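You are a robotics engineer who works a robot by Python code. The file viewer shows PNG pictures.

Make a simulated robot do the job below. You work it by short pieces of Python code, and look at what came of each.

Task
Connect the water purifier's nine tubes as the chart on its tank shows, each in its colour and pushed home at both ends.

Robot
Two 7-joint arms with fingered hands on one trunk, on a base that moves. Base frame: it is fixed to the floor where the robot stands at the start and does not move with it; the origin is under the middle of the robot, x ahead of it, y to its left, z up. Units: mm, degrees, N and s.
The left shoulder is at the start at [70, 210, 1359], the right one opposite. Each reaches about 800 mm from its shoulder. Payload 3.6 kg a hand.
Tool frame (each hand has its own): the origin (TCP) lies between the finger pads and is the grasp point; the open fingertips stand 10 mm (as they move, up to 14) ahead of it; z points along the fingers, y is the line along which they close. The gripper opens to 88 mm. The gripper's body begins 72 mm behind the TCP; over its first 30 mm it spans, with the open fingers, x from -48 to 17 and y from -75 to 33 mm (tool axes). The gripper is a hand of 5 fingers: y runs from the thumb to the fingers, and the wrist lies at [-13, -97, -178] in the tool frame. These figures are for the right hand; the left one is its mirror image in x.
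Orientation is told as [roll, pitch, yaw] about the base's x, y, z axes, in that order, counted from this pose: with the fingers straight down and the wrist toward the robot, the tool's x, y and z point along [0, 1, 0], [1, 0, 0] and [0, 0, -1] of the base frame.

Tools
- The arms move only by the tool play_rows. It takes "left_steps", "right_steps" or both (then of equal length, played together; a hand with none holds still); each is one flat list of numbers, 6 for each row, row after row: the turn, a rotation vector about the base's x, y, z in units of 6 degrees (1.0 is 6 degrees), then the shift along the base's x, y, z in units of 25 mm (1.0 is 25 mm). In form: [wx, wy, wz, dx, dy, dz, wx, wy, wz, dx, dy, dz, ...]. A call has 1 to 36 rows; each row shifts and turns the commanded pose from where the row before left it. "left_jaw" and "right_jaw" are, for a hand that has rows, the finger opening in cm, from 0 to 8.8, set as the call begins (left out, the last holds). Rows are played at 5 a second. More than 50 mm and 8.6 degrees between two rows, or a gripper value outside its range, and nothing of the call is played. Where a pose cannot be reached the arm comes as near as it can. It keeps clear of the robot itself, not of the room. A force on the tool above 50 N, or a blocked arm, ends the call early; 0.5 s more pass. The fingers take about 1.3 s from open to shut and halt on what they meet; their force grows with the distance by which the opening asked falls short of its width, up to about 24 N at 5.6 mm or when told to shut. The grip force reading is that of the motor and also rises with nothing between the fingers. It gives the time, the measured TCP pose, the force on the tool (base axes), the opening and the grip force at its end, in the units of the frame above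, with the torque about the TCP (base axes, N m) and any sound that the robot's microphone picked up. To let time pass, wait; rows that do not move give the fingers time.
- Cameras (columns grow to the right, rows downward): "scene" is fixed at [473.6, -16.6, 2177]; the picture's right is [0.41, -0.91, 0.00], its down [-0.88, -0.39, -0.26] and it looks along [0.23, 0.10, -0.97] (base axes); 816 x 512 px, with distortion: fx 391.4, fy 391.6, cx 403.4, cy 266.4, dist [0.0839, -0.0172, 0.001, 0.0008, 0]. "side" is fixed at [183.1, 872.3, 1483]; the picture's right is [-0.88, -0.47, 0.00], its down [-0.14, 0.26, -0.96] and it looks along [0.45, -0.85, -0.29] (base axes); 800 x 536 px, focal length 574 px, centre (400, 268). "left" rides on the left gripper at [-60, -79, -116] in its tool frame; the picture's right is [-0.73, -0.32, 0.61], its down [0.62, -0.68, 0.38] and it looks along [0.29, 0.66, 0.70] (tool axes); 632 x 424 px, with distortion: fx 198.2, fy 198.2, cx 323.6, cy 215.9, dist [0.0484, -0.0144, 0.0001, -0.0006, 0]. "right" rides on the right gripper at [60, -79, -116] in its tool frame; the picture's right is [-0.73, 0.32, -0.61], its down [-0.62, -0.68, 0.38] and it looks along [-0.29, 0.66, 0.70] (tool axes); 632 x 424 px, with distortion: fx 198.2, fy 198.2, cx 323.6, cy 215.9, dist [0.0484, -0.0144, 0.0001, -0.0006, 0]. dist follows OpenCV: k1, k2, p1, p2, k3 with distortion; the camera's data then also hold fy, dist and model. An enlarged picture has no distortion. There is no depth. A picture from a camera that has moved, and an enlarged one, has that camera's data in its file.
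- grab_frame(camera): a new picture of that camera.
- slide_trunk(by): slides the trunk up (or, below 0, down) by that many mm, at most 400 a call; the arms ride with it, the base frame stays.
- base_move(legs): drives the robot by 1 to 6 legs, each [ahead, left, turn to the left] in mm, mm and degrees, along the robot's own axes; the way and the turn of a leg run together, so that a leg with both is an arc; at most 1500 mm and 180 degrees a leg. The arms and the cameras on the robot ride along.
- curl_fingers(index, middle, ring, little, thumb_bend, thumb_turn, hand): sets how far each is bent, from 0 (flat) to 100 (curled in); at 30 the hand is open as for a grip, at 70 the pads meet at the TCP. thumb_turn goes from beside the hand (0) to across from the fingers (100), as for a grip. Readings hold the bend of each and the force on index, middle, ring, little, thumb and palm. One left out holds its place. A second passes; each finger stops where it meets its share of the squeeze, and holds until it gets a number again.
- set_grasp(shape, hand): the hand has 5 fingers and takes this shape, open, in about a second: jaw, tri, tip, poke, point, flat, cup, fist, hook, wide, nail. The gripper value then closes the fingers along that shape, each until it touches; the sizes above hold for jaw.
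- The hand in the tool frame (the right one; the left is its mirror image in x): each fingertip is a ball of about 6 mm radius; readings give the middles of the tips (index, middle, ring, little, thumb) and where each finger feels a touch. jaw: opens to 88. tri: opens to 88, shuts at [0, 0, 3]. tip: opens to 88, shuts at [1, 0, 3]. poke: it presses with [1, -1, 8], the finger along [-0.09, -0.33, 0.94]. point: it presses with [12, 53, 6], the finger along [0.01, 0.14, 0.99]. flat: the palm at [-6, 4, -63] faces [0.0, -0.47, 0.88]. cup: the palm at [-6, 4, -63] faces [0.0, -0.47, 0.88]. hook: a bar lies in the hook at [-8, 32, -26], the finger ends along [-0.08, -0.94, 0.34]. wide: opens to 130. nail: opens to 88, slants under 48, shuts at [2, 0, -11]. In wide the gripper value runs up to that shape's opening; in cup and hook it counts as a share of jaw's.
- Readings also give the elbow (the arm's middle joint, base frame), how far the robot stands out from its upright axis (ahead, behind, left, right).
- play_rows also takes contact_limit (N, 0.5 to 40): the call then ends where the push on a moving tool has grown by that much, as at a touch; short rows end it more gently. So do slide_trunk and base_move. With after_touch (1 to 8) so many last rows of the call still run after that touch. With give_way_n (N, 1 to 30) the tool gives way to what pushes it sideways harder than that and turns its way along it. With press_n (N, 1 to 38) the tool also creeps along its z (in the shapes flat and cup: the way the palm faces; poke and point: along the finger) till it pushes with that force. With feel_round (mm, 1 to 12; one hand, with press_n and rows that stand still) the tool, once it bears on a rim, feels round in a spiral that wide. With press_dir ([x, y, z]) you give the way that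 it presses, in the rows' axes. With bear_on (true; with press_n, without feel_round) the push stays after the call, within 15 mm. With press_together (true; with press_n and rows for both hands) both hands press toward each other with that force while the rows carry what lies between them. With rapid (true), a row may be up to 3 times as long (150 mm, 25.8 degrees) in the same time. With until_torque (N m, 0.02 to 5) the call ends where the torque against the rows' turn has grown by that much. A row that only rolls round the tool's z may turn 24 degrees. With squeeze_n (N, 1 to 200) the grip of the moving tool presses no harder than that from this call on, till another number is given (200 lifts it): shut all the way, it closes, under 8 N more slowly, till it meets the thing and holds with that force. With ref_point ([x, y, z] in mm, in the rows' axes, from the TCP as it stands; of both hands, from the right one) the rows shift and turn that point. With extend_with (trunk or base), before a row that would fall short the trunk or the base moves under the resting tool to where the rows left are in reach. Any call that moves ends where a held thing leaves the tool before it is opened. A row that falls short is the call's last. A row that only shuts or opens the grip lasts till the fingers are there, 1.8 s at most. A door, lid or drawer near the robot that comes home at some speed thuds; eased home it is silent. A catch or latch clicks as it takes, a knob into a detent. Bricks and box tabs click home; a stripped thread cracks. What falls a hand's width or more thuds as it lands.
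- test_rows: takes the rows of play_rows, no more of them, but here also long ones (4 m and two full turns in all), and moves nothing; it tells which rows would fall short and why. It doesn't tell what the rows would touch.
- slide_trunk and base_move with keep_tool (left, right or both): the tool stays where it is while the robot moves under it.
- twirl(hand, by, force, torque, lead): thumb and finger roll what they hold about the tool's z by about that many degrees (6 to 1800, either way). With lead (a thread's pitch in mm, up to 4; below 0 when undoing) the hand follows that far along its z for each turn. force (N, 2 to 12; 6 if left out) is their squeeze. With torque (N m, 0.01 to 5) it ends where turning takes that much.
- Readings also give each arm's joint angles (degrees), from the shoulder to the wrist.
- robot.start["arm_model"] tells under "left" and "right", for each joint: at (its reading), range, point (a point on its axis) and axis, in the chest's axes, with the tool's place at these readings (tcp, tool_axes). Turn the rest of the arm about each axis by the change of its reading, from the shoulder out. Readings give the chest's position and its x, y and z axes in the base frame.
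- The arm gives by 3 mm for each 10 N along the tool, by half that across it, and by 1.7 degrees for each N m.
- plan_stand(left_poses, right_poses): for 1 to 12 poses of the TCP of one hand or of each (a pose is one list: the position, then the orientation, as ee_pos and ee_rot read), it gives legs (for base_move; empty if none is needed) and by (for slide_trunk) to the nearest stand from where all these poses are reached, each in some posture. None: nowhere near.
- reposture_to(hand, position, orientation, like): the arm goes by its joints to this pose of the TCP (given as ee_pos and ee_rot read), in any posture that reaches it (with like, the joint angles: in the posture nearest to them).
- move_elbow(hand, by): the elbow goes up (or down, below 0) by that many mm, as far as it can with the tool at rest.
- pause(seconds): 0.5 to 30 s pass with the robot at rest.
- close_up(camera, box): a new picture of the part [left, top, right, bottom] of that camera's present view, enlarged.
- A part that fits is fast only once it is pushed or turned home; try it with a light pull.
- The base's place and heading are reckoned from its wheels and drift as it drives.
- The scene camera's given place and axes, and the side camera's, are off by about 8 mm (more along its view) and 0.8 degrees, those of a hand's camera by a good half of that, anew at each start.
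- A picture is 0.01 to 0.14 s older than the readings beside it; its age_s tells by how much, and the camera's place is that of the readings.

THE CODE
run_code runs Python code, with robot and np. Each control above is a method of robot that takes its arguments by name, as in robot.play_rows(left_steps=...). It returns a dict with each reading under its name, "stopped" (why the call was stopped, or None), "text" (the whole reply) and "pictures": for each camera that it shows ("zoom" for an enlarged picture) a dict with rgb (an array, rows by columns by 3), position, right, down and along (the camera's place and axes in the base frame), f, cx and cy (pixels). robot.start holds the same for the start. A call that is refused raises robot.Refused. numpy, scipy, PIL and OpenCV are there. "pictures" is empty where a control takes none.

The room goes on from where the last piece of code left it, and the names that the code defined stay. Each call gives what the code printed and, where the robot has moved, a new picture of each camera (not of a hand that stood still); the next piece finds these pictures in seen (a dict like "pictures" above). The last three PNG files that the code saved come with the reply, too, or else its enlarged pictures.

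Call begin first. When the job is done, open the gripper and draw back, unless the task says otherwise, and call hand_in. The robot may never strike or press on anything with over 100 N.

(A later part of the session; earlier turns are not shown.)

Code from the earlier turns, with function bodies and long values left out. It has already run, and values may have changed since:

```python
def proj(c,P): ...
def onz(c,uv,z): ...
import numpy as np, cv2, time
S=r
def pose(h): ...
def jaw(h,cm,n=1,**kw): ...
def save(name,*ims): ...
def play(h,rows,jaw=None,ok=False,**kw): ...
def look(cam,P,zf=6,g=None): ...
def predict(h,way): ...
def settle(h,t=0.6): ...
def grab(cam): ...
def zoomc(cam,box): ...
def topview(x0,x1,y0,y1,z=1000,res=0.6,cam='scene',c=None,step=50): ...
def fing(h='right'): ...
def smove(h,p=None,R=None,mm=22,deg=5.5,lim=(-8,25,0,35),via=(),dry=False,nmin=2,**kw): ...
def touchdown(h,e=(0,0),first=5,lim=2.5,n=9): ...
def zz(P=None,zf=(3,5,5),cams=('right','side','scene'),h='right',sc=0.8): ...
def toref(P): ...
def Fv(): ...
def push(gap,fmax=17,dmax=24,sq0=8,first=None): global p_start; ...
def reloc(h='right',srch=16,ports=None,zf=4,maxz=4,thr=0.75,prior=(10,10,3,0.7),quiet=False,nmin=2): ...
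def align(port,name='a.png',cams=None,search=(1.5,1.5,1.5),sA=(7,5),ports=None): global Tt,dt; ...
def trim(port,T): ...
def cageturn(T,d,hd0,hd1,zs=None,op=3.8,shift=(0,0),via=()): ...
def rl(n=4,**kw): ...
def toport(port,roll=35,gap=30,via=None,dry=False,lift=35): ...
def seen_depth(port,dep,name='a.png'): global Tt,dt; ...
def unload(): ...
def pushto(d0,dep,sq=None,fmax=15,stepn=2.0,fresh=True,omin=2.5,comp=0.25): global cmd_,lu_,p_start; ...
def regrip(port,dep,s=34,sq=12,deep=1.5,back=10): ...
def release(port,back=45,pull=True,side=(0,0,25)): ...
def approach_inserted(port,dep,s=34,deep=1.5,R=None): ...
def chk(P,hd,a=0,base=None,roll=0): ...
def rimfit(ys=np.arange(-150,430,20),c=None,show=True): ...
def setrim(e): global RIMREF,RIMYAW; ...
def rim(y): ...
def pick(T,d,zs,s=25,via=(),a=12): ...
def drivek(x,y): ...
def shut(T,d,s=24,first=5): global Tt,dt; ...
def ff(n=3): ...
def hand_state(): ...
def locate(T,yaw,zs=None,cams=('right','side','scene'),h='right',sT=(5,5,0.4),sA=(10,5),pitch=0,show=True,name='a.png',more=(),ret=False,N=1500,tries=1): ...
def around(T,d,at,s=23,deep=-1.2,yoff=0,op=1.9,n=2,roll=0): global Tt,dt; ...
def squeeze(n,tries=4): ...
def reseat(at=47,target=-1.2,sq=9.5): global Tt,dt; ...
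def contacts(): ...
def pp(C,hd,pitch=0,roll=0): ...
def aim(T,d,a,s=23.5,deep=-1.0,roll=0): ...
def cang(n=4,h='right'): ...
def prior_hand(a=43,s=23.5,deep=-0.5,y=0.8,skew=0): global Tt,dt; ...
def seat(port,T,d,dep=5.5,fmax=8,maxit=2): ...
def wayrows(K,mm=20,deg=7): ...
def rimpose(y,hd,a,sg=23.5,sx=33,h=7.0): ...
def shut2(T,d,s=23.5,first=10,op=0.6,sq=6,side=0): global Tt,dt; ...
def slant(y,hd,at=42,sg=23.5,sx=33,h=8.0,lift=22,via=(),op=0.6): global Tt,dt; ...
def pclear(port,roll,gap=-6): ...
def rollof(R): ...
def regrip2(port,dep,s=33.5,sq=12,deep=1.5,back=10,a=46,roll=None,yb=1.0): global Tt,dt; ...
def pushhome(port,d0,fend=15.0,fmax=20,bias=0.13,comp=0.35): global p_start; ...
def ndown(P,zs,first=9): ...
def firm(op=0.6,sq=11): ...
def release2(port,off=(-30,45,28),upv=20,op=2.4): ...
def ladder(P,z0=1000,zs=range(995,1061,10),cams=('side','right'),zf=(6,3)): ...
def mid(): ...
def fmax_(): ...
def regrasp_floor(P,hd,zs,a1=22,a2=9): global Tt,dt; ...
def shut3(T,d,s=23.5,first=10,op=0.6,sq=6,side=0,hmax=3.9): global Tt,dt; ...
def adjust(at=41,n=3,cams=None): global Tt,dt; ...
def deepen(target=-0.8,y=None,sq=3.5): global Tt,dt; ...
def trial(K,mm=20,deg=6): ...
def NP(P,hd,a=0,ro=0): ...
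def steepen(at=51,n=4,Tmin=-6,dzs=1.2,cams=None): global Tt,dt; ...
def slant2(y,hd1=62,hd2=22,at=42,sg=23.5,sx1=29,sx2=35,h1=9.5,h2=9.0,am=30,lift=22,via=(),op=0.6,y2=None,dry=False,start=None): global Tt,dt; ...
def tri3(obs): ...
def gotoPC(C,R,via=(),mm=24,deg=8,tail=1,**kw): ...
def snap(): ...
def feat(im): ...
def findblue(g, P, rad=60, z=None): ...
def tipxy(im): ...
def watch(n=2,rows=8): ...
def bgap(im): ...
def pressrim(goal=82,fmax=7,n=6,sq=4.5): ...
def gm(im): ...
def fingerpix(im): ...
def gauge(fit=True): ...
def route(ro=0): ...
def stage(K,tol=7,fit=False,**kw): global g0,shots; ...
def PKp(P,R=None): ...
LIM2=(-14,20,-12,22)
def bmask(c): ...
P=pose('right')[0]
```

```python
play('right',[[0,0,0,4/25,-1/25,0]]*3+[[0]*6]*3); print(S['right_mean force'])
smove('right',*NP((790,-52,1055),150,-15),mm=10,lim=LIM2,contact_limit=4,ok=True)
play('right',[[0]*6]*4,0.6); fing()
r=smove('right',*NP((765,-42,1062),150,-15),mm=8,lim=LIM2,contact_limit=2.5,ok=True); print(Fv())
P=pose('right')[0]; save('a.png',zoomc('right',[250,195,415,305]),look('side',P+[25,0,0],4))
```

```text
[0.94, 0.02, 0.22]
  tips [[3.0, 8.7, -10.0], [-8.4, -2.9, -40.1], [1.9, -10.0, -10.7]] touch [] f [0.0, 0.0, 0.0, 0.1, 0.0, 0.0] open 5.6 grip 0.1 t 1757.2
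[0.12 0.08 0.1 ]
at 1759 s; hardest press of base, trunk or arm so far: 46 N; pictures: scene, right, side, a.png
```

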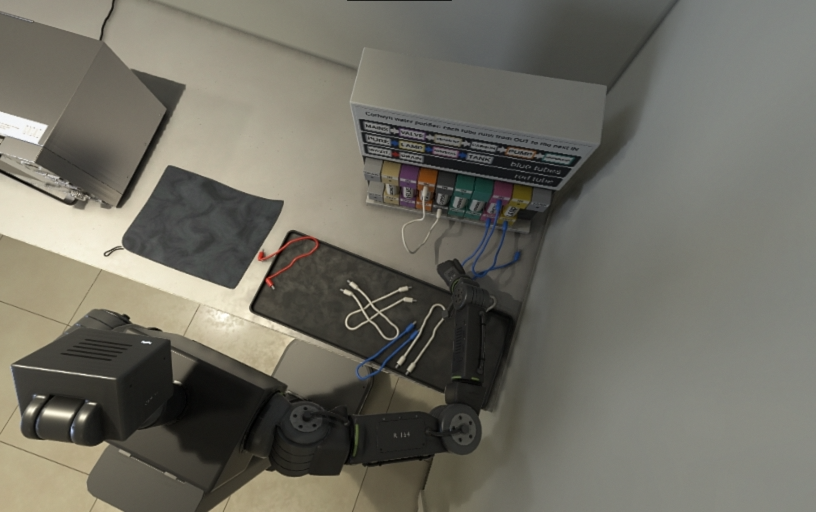

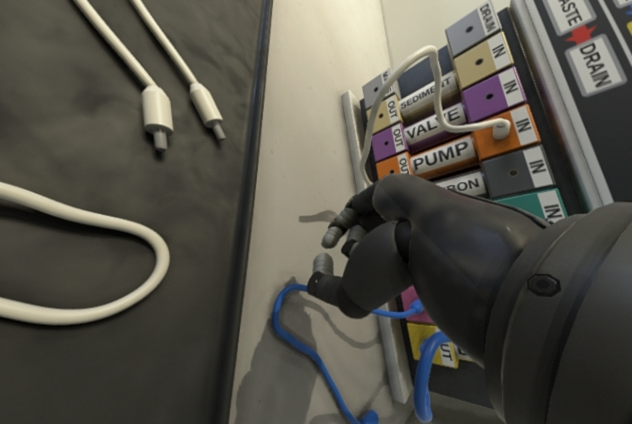

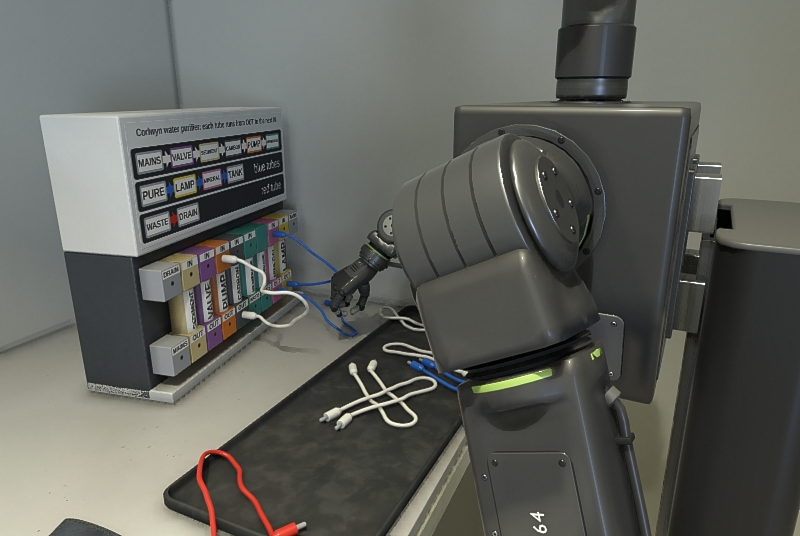

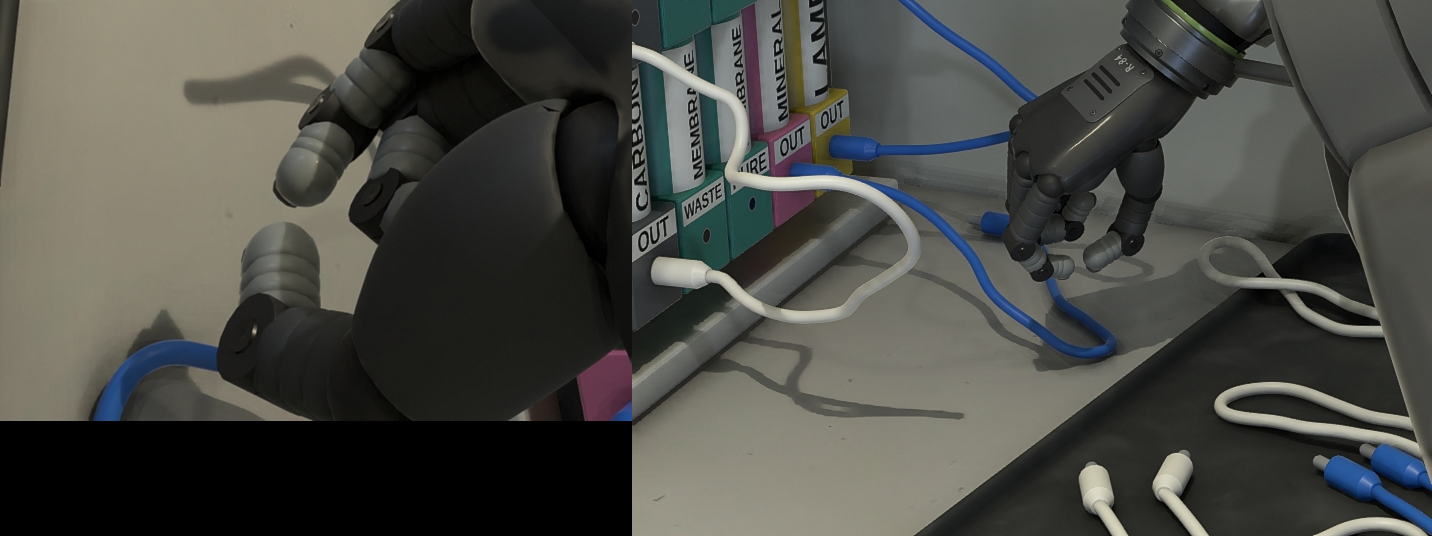

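```python
smove('right',*NP((715,-30,1075),150,-15),lim=LIM2); rl()
def trace3(cr,cs,pxs,z0=988,z1=1065):
    ds=cv2.distanceTransform(bmask(cs).astype(np.uint8),cv2.DIST_L2,3); H,W=ds.shape
    for px in pxs:
        zs=np.arange(z0,z1,0.5); P=np.array([onz(cr,px,z) for z in zs]); uv=proj(cs,P); v=np.array([ds[int(b),int(a)] if 0<=a<W and 0<=b<H else 0 for a,b in uv])
        pk=[i for i in range(1,len(v)-1) if v[i]>2 and v[i]>=v[max(0,i-3):i+4].max()]
        print(px,[np.round(P[i],1).tolist() for i in pk])
cr=look('scene',[850,-120,1000],6); cs=look('side',[830,-100,1010],6)
save('a.png',cr,cs); save('b.png',topview(700,1020,-280,40,z=992,res=0.5),grab('right')['rgb'])
```

```text
reloc [('T2', 0.98), ('T1', 0.98), ('B1', 0.99)] change [-0.81 -0.27  0.96 -0.01] rms 0.02
at 1761 s; hardest press of base, trunk or arm so far: 46 N; pictures: scene, right, side, a.png, b.png
```

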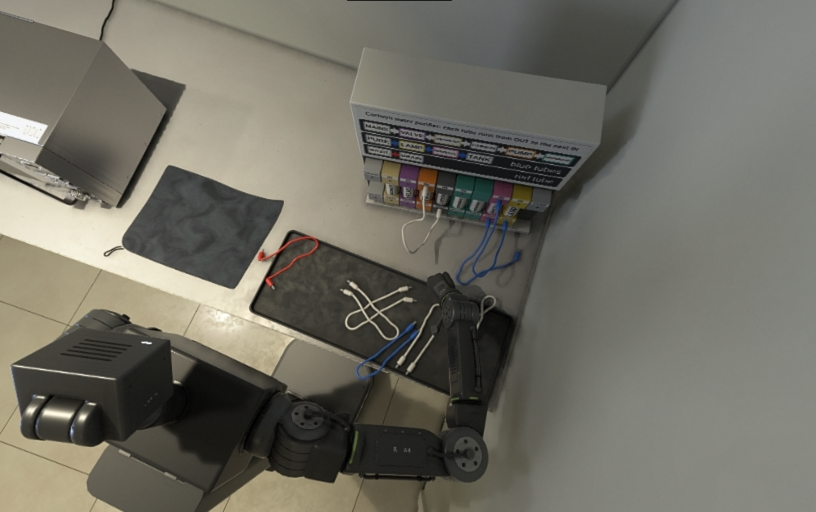

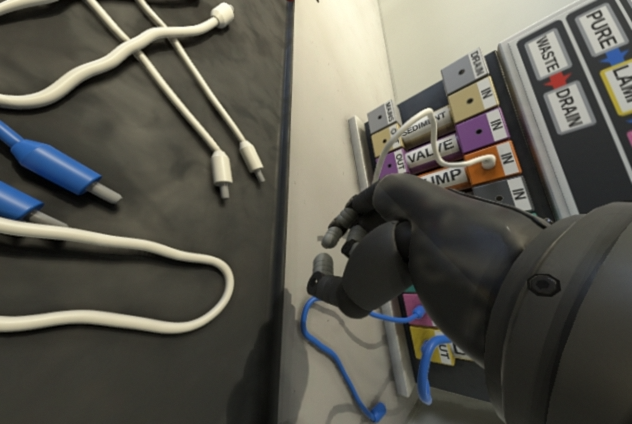

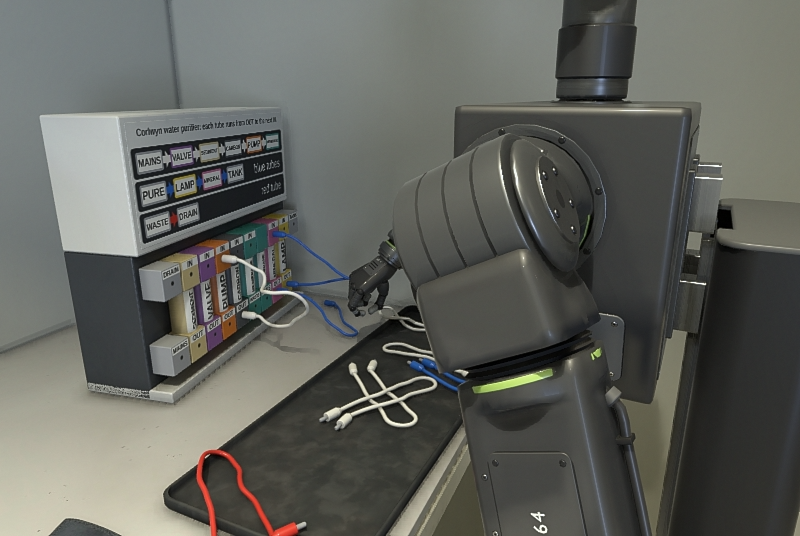

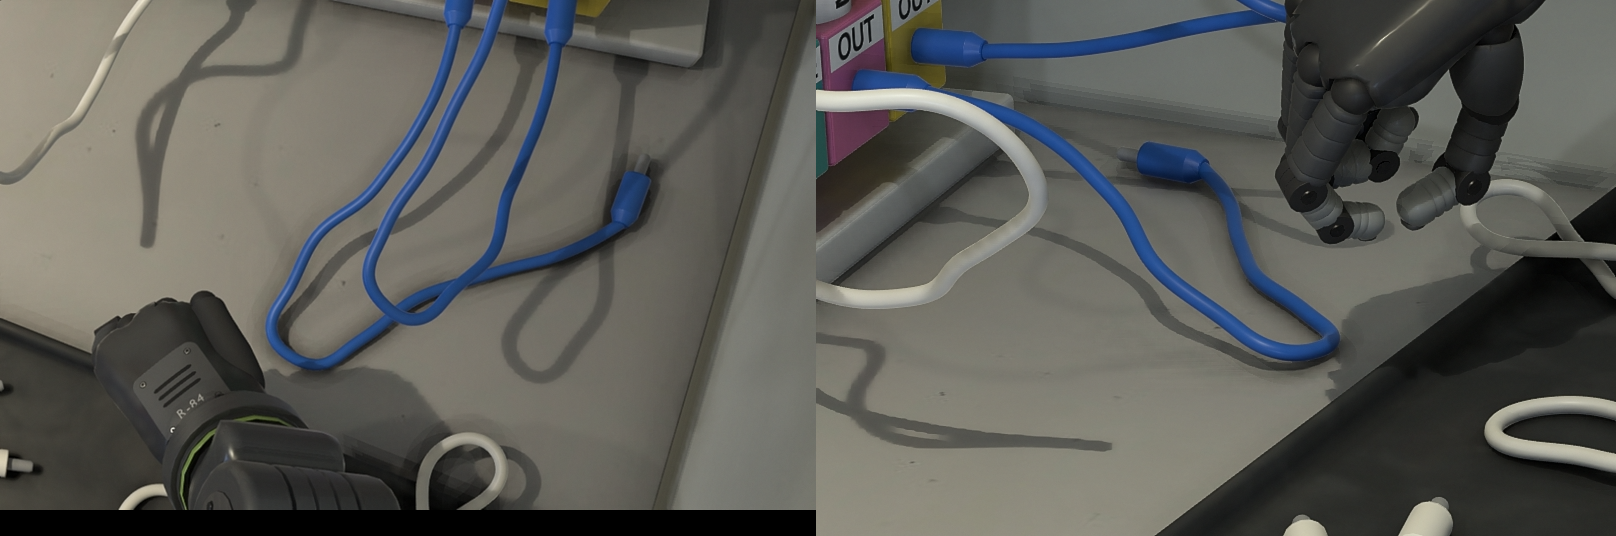

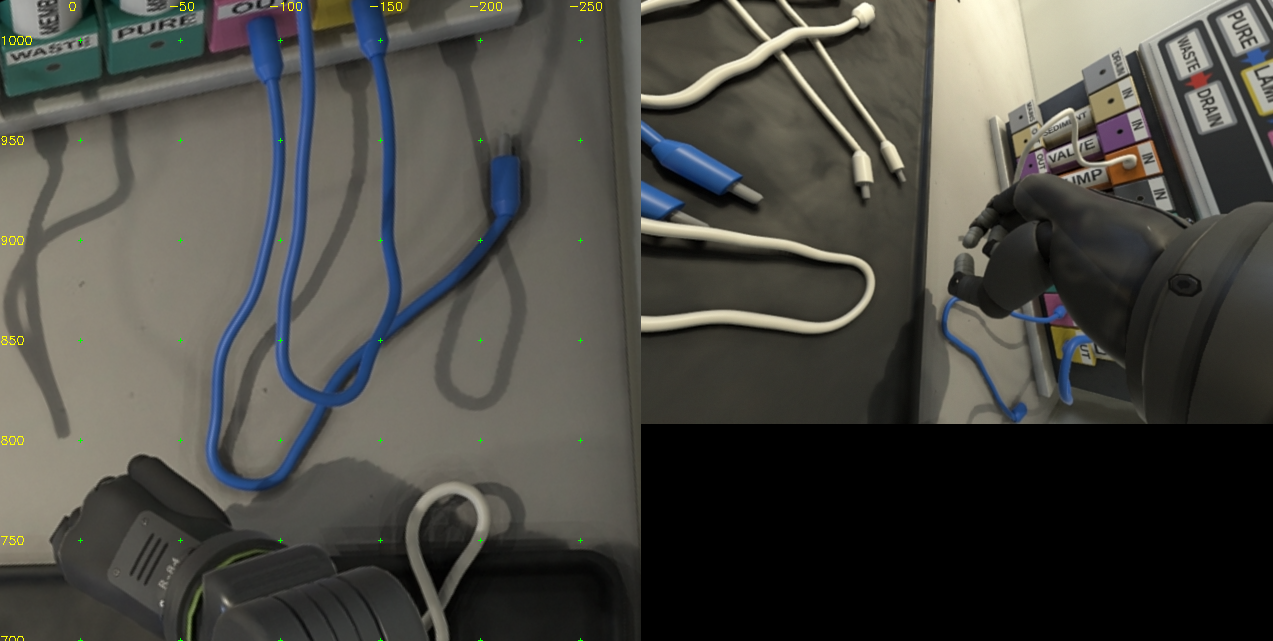

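```python
px=[proj(cr,[x,y,992]) for x,y in ((850,-72),(835,-69),(820,-67),(805,-66),(792,-66))]; px=[tuple(np.ravel(u)) for u in px]
trace3(cr,cs,px)
jaw('right',2.4,2)
smove('right',*NP((815,-66,1002),172,-15),via=[NP((790,-60,1055),168,-15),NP((813,-66,1035),172,-15)],mm=12,lim=LIM2,contact_limit=4,ok=True)
touchdown('right',(0,0),first=3,lim=2.5); play('right',[[0,0,0,0,0,1/25]]+[[0]*6])
P=pose('right')[0]; save('a.png',zoomc('right',[250,195,415,305]),look('side',P+[25,0,0],4))
```

```text
(np.float64(323.81384565351135), np.float64(224.5500208433512)) [[839.8, -70.8, 1024.0], [839.6, -70.7, 1024.5], [828.0, -69.3, 1061.0], [827.8, -69.3, 1061.5]]
(np.float64(307.8419535564347), np.float64(247.87961275896217)) [[827.5, -68.1, 1016.5], [827.4, -68.1, 1017.0], [813.4, -66.4, 1062.5]]
(np.float64(293.5885471322654), np.float64(272.08329246245046)) [[814.1, -66.3, 1012.0], [801.5, -64.8, 1055.0]]
(np.float64(281.0638981304857), np.float64(297.17416386851613)) [[800.9, -65.5, 1006.5], [793.6, -64.6, 1032.5]]
(np.float64(271.72077413676027), np.float64(319.69176535810504)) [[789.6, -65.7, 1001.0], [783.5, -64.9, 1023.5]]
  >> stopped in row 4 (right hand): the force on the tool changed by as much as was asked; the commanded pose now lies on the row's line, as far along as the tool got
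at 1770 s; hardest press of base, trunk or arm so far: 46 N; pictures: scene, right, side, a.png
```

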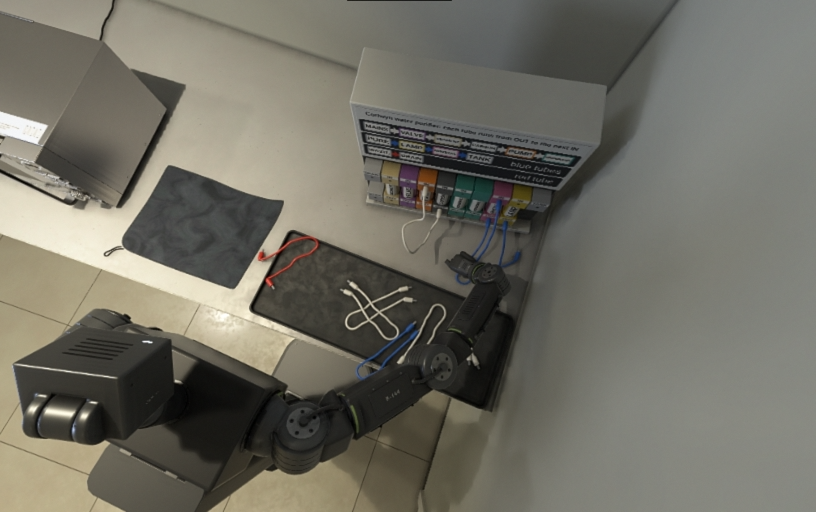

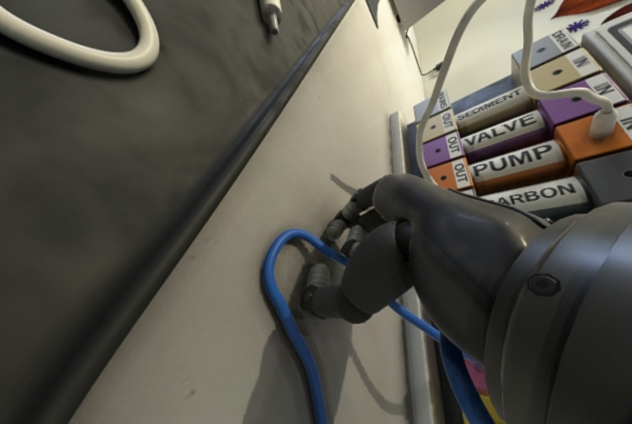

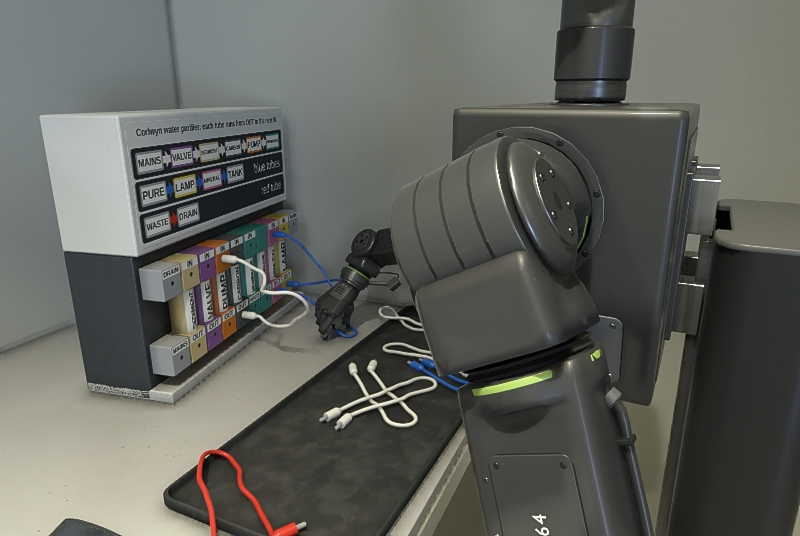

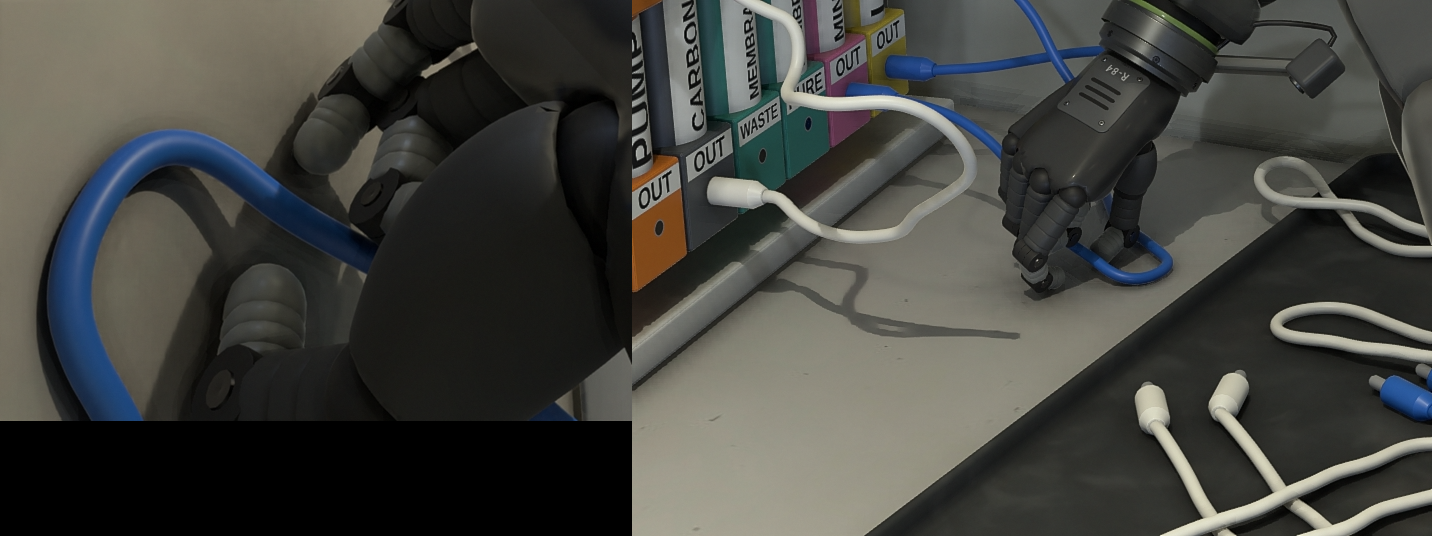

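```python
play('right',[[0,0,0,0,5/25,0]]*3+[[0]*6]*2); play('right',[[0]*6]*4,0.3,squeeze_n=3); fing(); s0=zoomc('right',[250,195,415,305])
smove('right',*NP((760,-15,1030),160,-15),via=[NP((790,-35,1003),168,-15)],mm=8,lim=LIM2,contact_limit=3,ok=True); print(Fv())
P=pose('right')[0]; save('a.png',s0,zoomc('right',[250,195,415,305]),look('side',P+[25,0,0],4))
```

```text
tips [[2.5, 6.7, -10.4], [-8.4, -2.9, -40.1], [1.9, -9.6, -11.2]] touch [] f [0.0, 0.1, 0.0, 0.0, 0.0, 0.0] open 3.5 grip 0.0 t 1773.4
  >> stopped in row 8 (right hand): the force on the tool changed by as much as was asked; the commanded pose now lies on the row's line, as far along as the tool got
  off target by 35.5 mm 6.3 deg [ 24.32 -15.61 -20.55]
[ 2.65 -0.98  0.7 ]
at 1776 s; hardest press of base, trunk or arm so far: 46 N; pictures: scene, right, side
```

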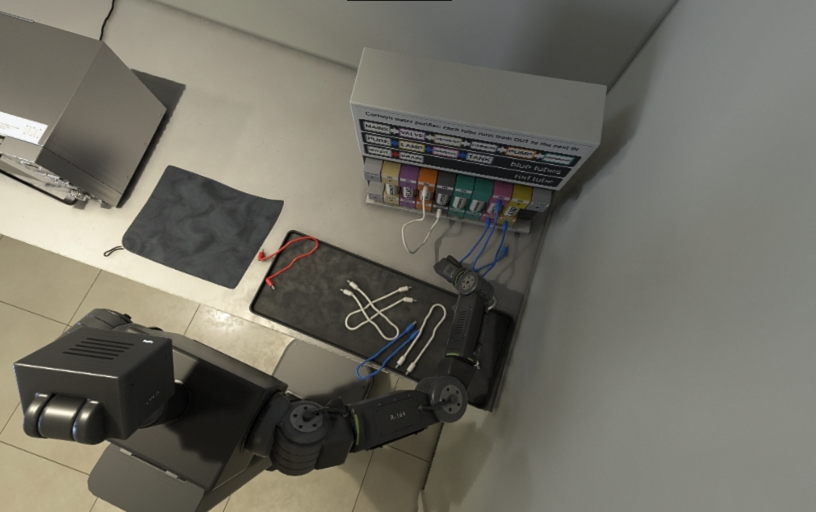

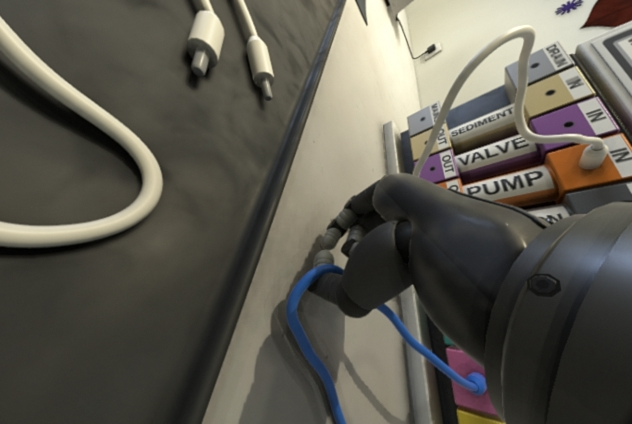

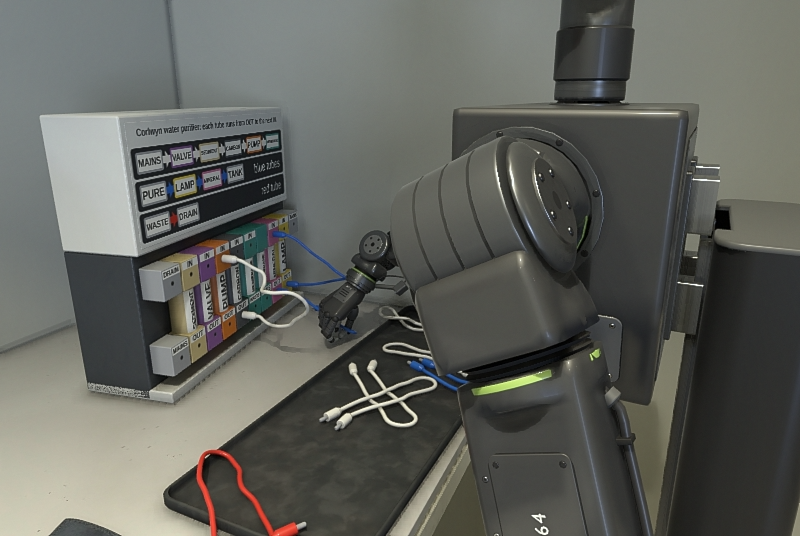

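```python
play('right',[[0,0,0,4/25,-1/25,0]]*2+[[0]*6]*2,0.0,squeeze_n=4); print(Fv())
K=[NP((798,-25,1060),155,-15),NP((815,-15,1125),145,-12),NP((850,-15,1175),135,-10),NP((880,-5,1190),130,-10)]
print(trial([pose('right')]+K),predict('right',K))
smove('right',*K[1],via=K[:1],mm=12,lim=LIM2,contact_limit=3,ok=True); print(Fv())
save('a.png',*zz([860,-70,1060],zf=(1.1,3,3.5)))
```

```text
[ 0.1  -0.07 -0.12]
(13, 'every row is in reach') (array([ 61.29, 134.84,  48.17,  97.64]), np.float64(18.339061778145116), array([ 66.44,  45.02, -54.77,  68.56,  75.5 , -62.66, -28.79]), array([ 511.8 , -107.94, 1316.66]))
[ 0.47 -1.13 -0.8 ]
at 1785 s; hardest press of base, trunk or arm so far: 46 N; pictures: scene, right, side, a.png
```

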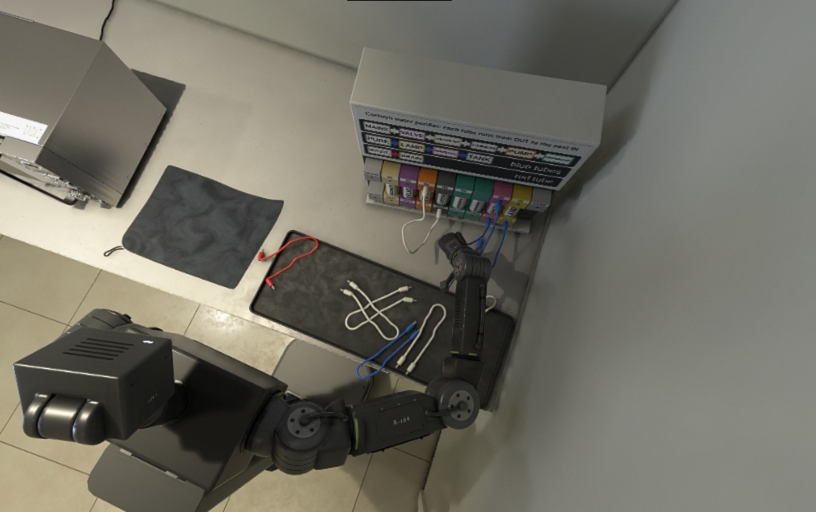

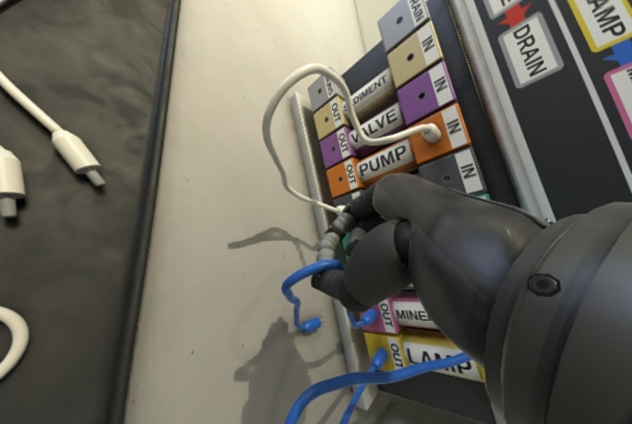

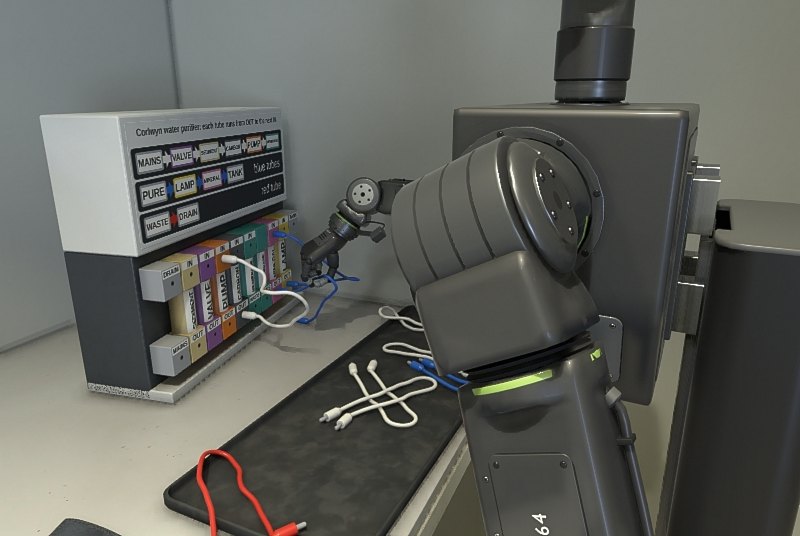

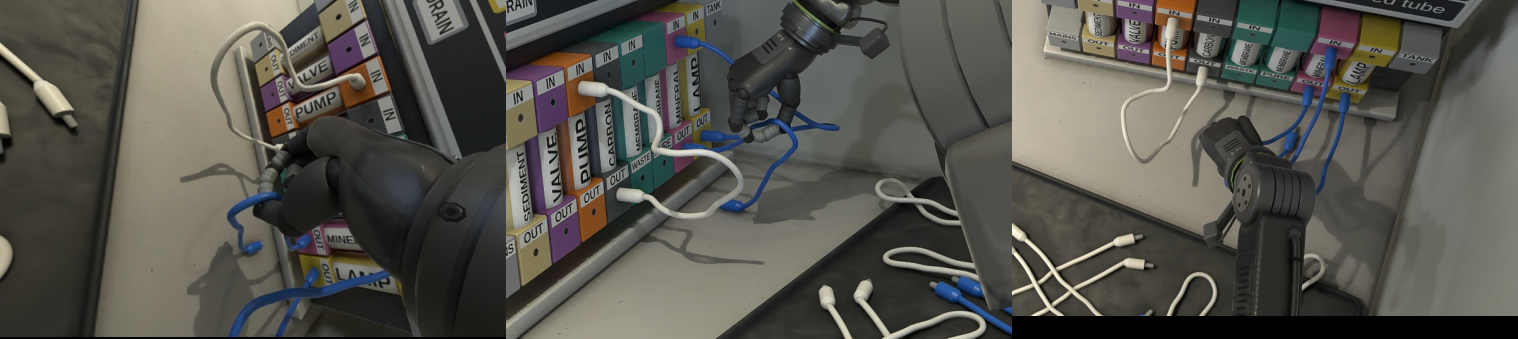

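```python
smove('right',*NP((862,0,1170),132,-10),via=[NP((840,-12,1160),138,-10)],mm=10,lim=LIM2,contact_limit=3,ok=True); print(Fv()); settle('right',1.0)
save('a.png',*zz([870,-30,1070],zf=(1.1,3,3.5)))
```

```text
[ 0.57 -1.15 -1.5 ]
at 1792 s; hardest press of base, trunk or arm so far: 46 N; pictures: scene, right, side, a.png
```

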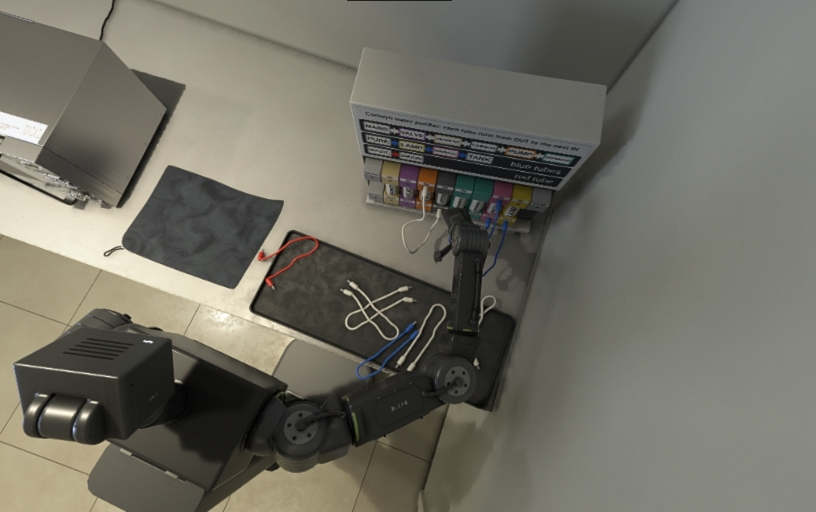

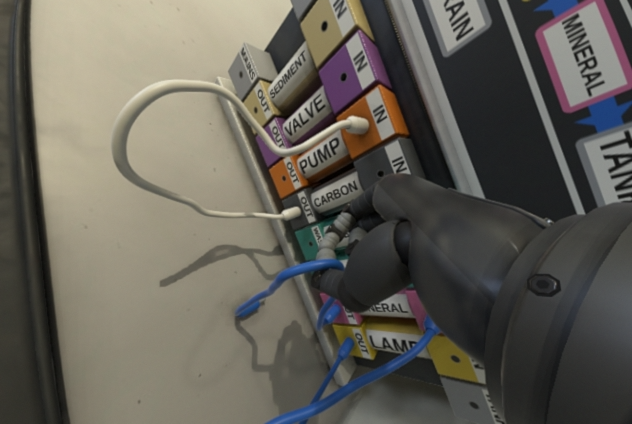

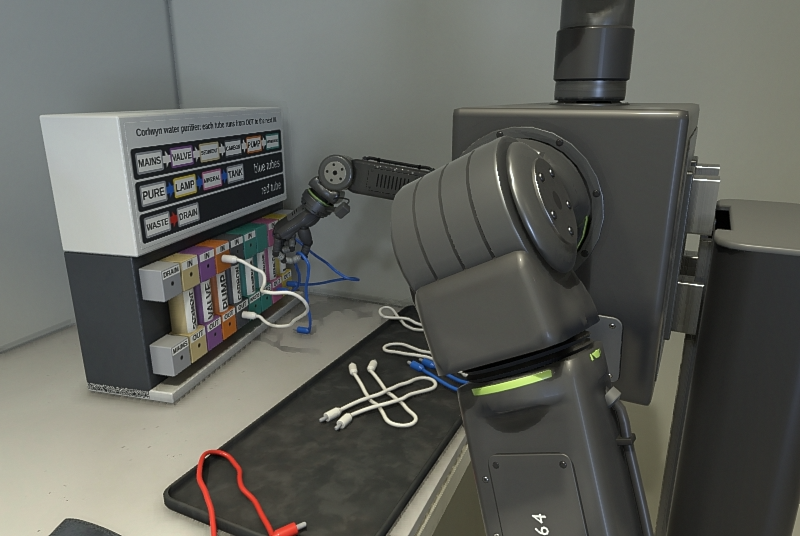

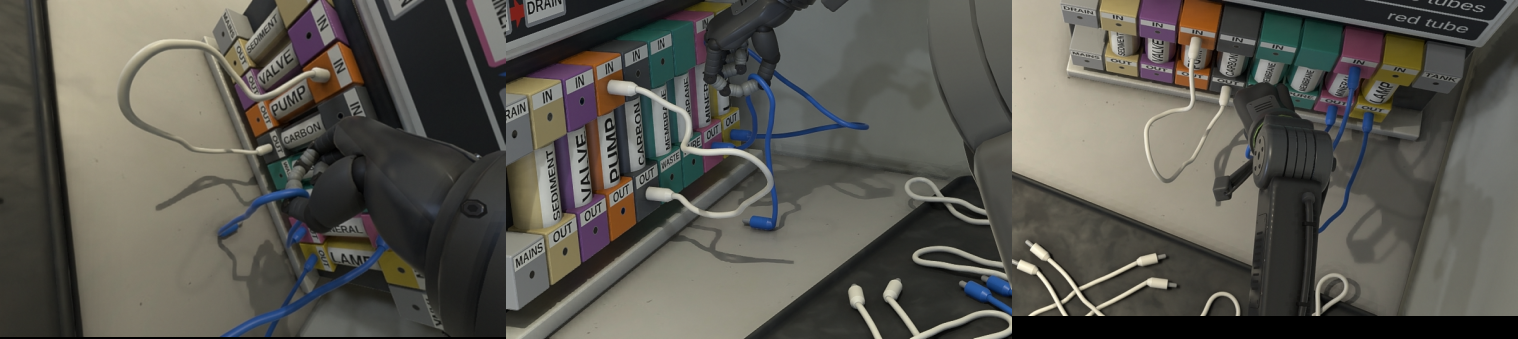

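```python
smove('right',*NP((822,-58,1095),125,-10),via=[NP((850,-55,1160),125,-10)],mm=10,lim=LIM2,contact_limit=3,ok=True); print(Fv()); im=zz([860,-20,1040],zf=(1.1,3,3.5))
save('a.png',*im)
```

```text
[0.16 0.27 0.3 ]
at 1801 s; hardest press of base, trunk or arm so far: 46 N; pictures: scene, right, side, a.png
```

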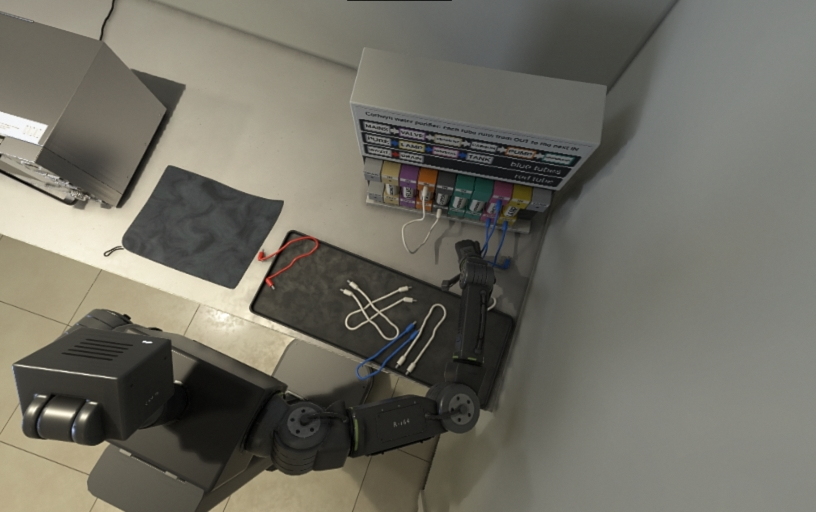

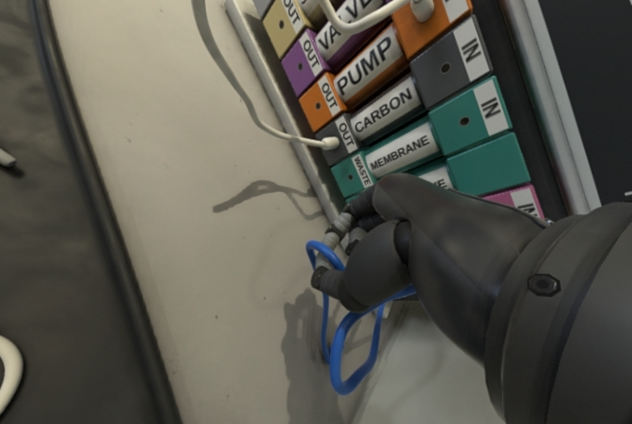

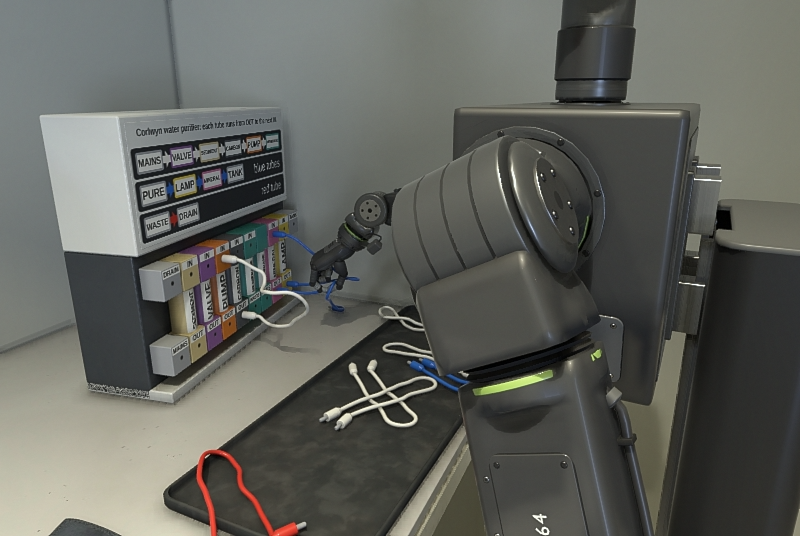

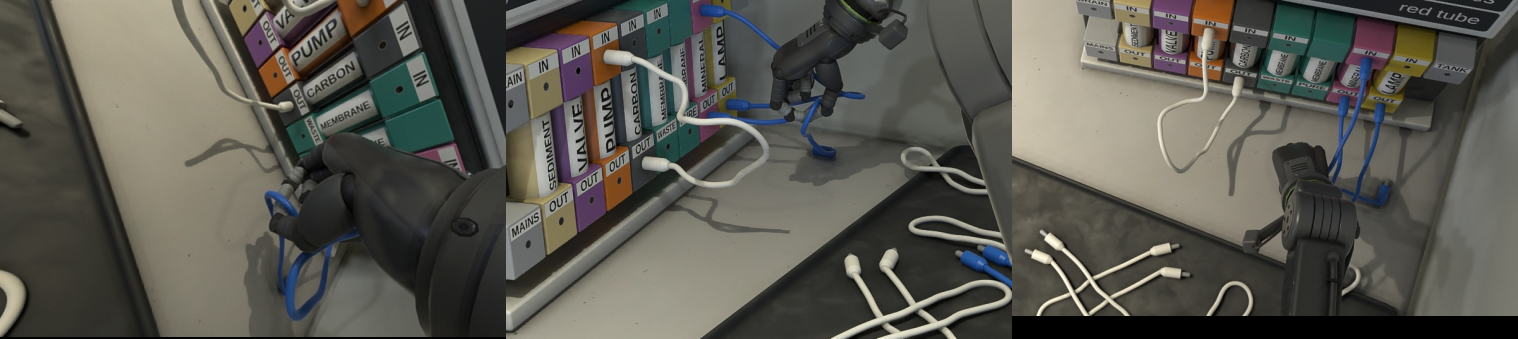

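```python
smove('right',*NP((866,14,1160),138,-12),via=[NP((820,-25,1135),135,-10),NP((850,-8,1172),135,-10)],mm=10,lim=(-14,20,8,22),contact_limit=3,ok=True); print(Fv()); settle('right',1.0)
save('a.png',*zz([870,-10,1060],zf=(1.1,3,3.5)))
```

```text
[0.41 0.94 0.2 ]
at 1811 s; hardest press of base, trunk or arm so far: 46 N; pictures: scene, right, side, a.png
```

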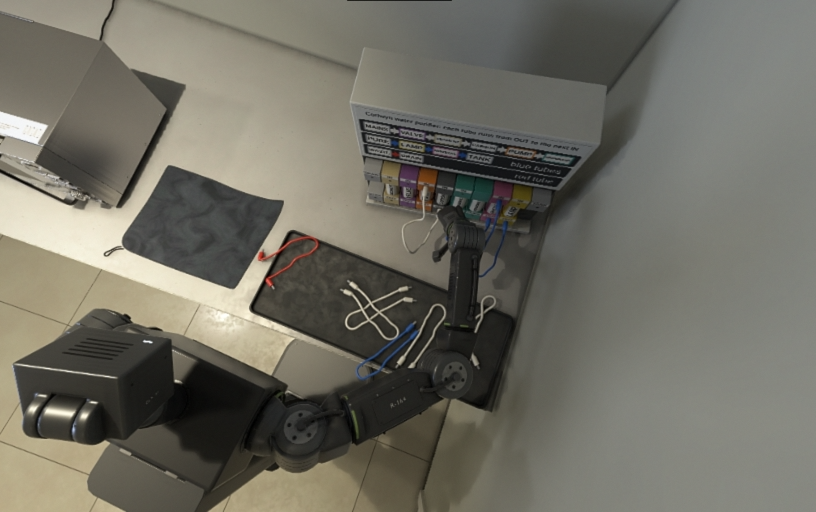

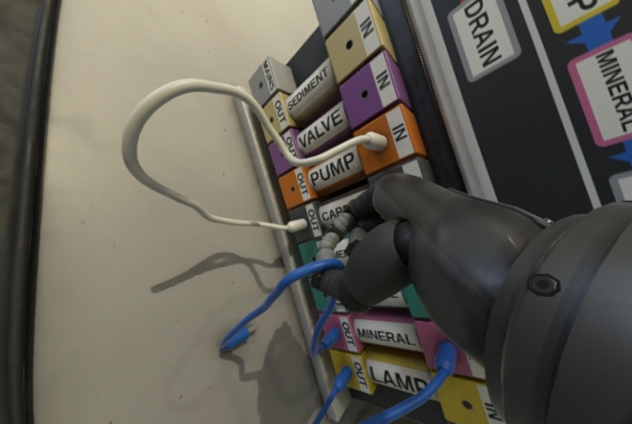

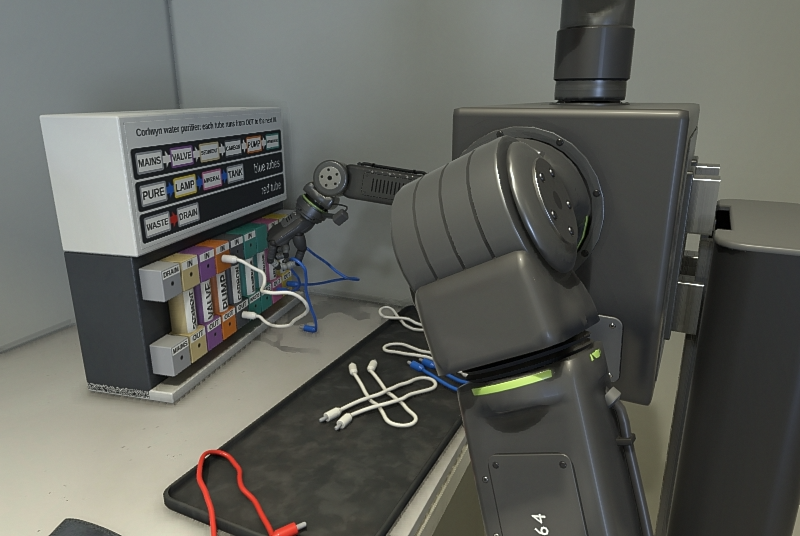

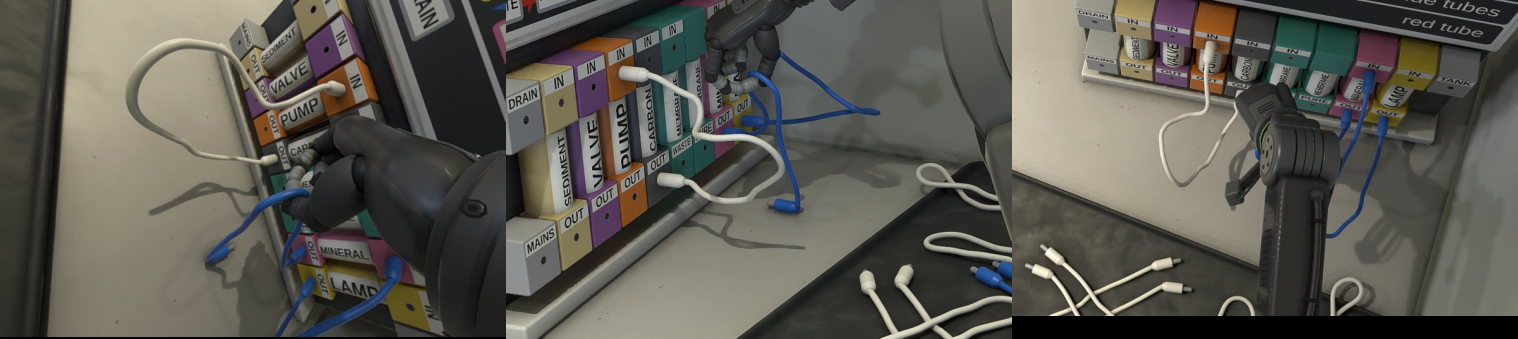

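```python
smove('right',*NP((792,-48,1003),160,-15),via=[NP((835,-5,1135),138,-12),NP((800,-30,1065),150,-15)],mm=12,lim=LIM2,contact_limit=4,ok=True)
play('right',[[0]*6]*4,3.2); p,R=pose('right')
smove('right',p+[-25,5,75],R,via=[(p+[6,-10,2],R),(p+[4,-10,30],R)],mm=10,lim=LIM2,contact_limit=4,ok=True)
smove('right',*NP((700,-60,1110),90,0),lim=LIM2); rl()
save('a.png',topview(700,1020,-280,40,z=992,res=0.5),*zz([830,-110,1000],zf=(1.5,5),cams=('right','side'),sc=1.0))
```

```text
off target by 3.1 mm 0.1 deg [ 0.2 -2.7 -1.6]
  off target by 3.0 mm 0.4 deg [-2.05  0.4   2.2 ]
reloc [('B3', 0.99), ('B5', 0.96), ('B2', 0.96)] change [ 1.95  0.9  -0.7   0.05] rms 0.04
at 1832 s; hardest press of base, trunk or arm so far: 46 N; pictures: scene, right, side, a.png
```

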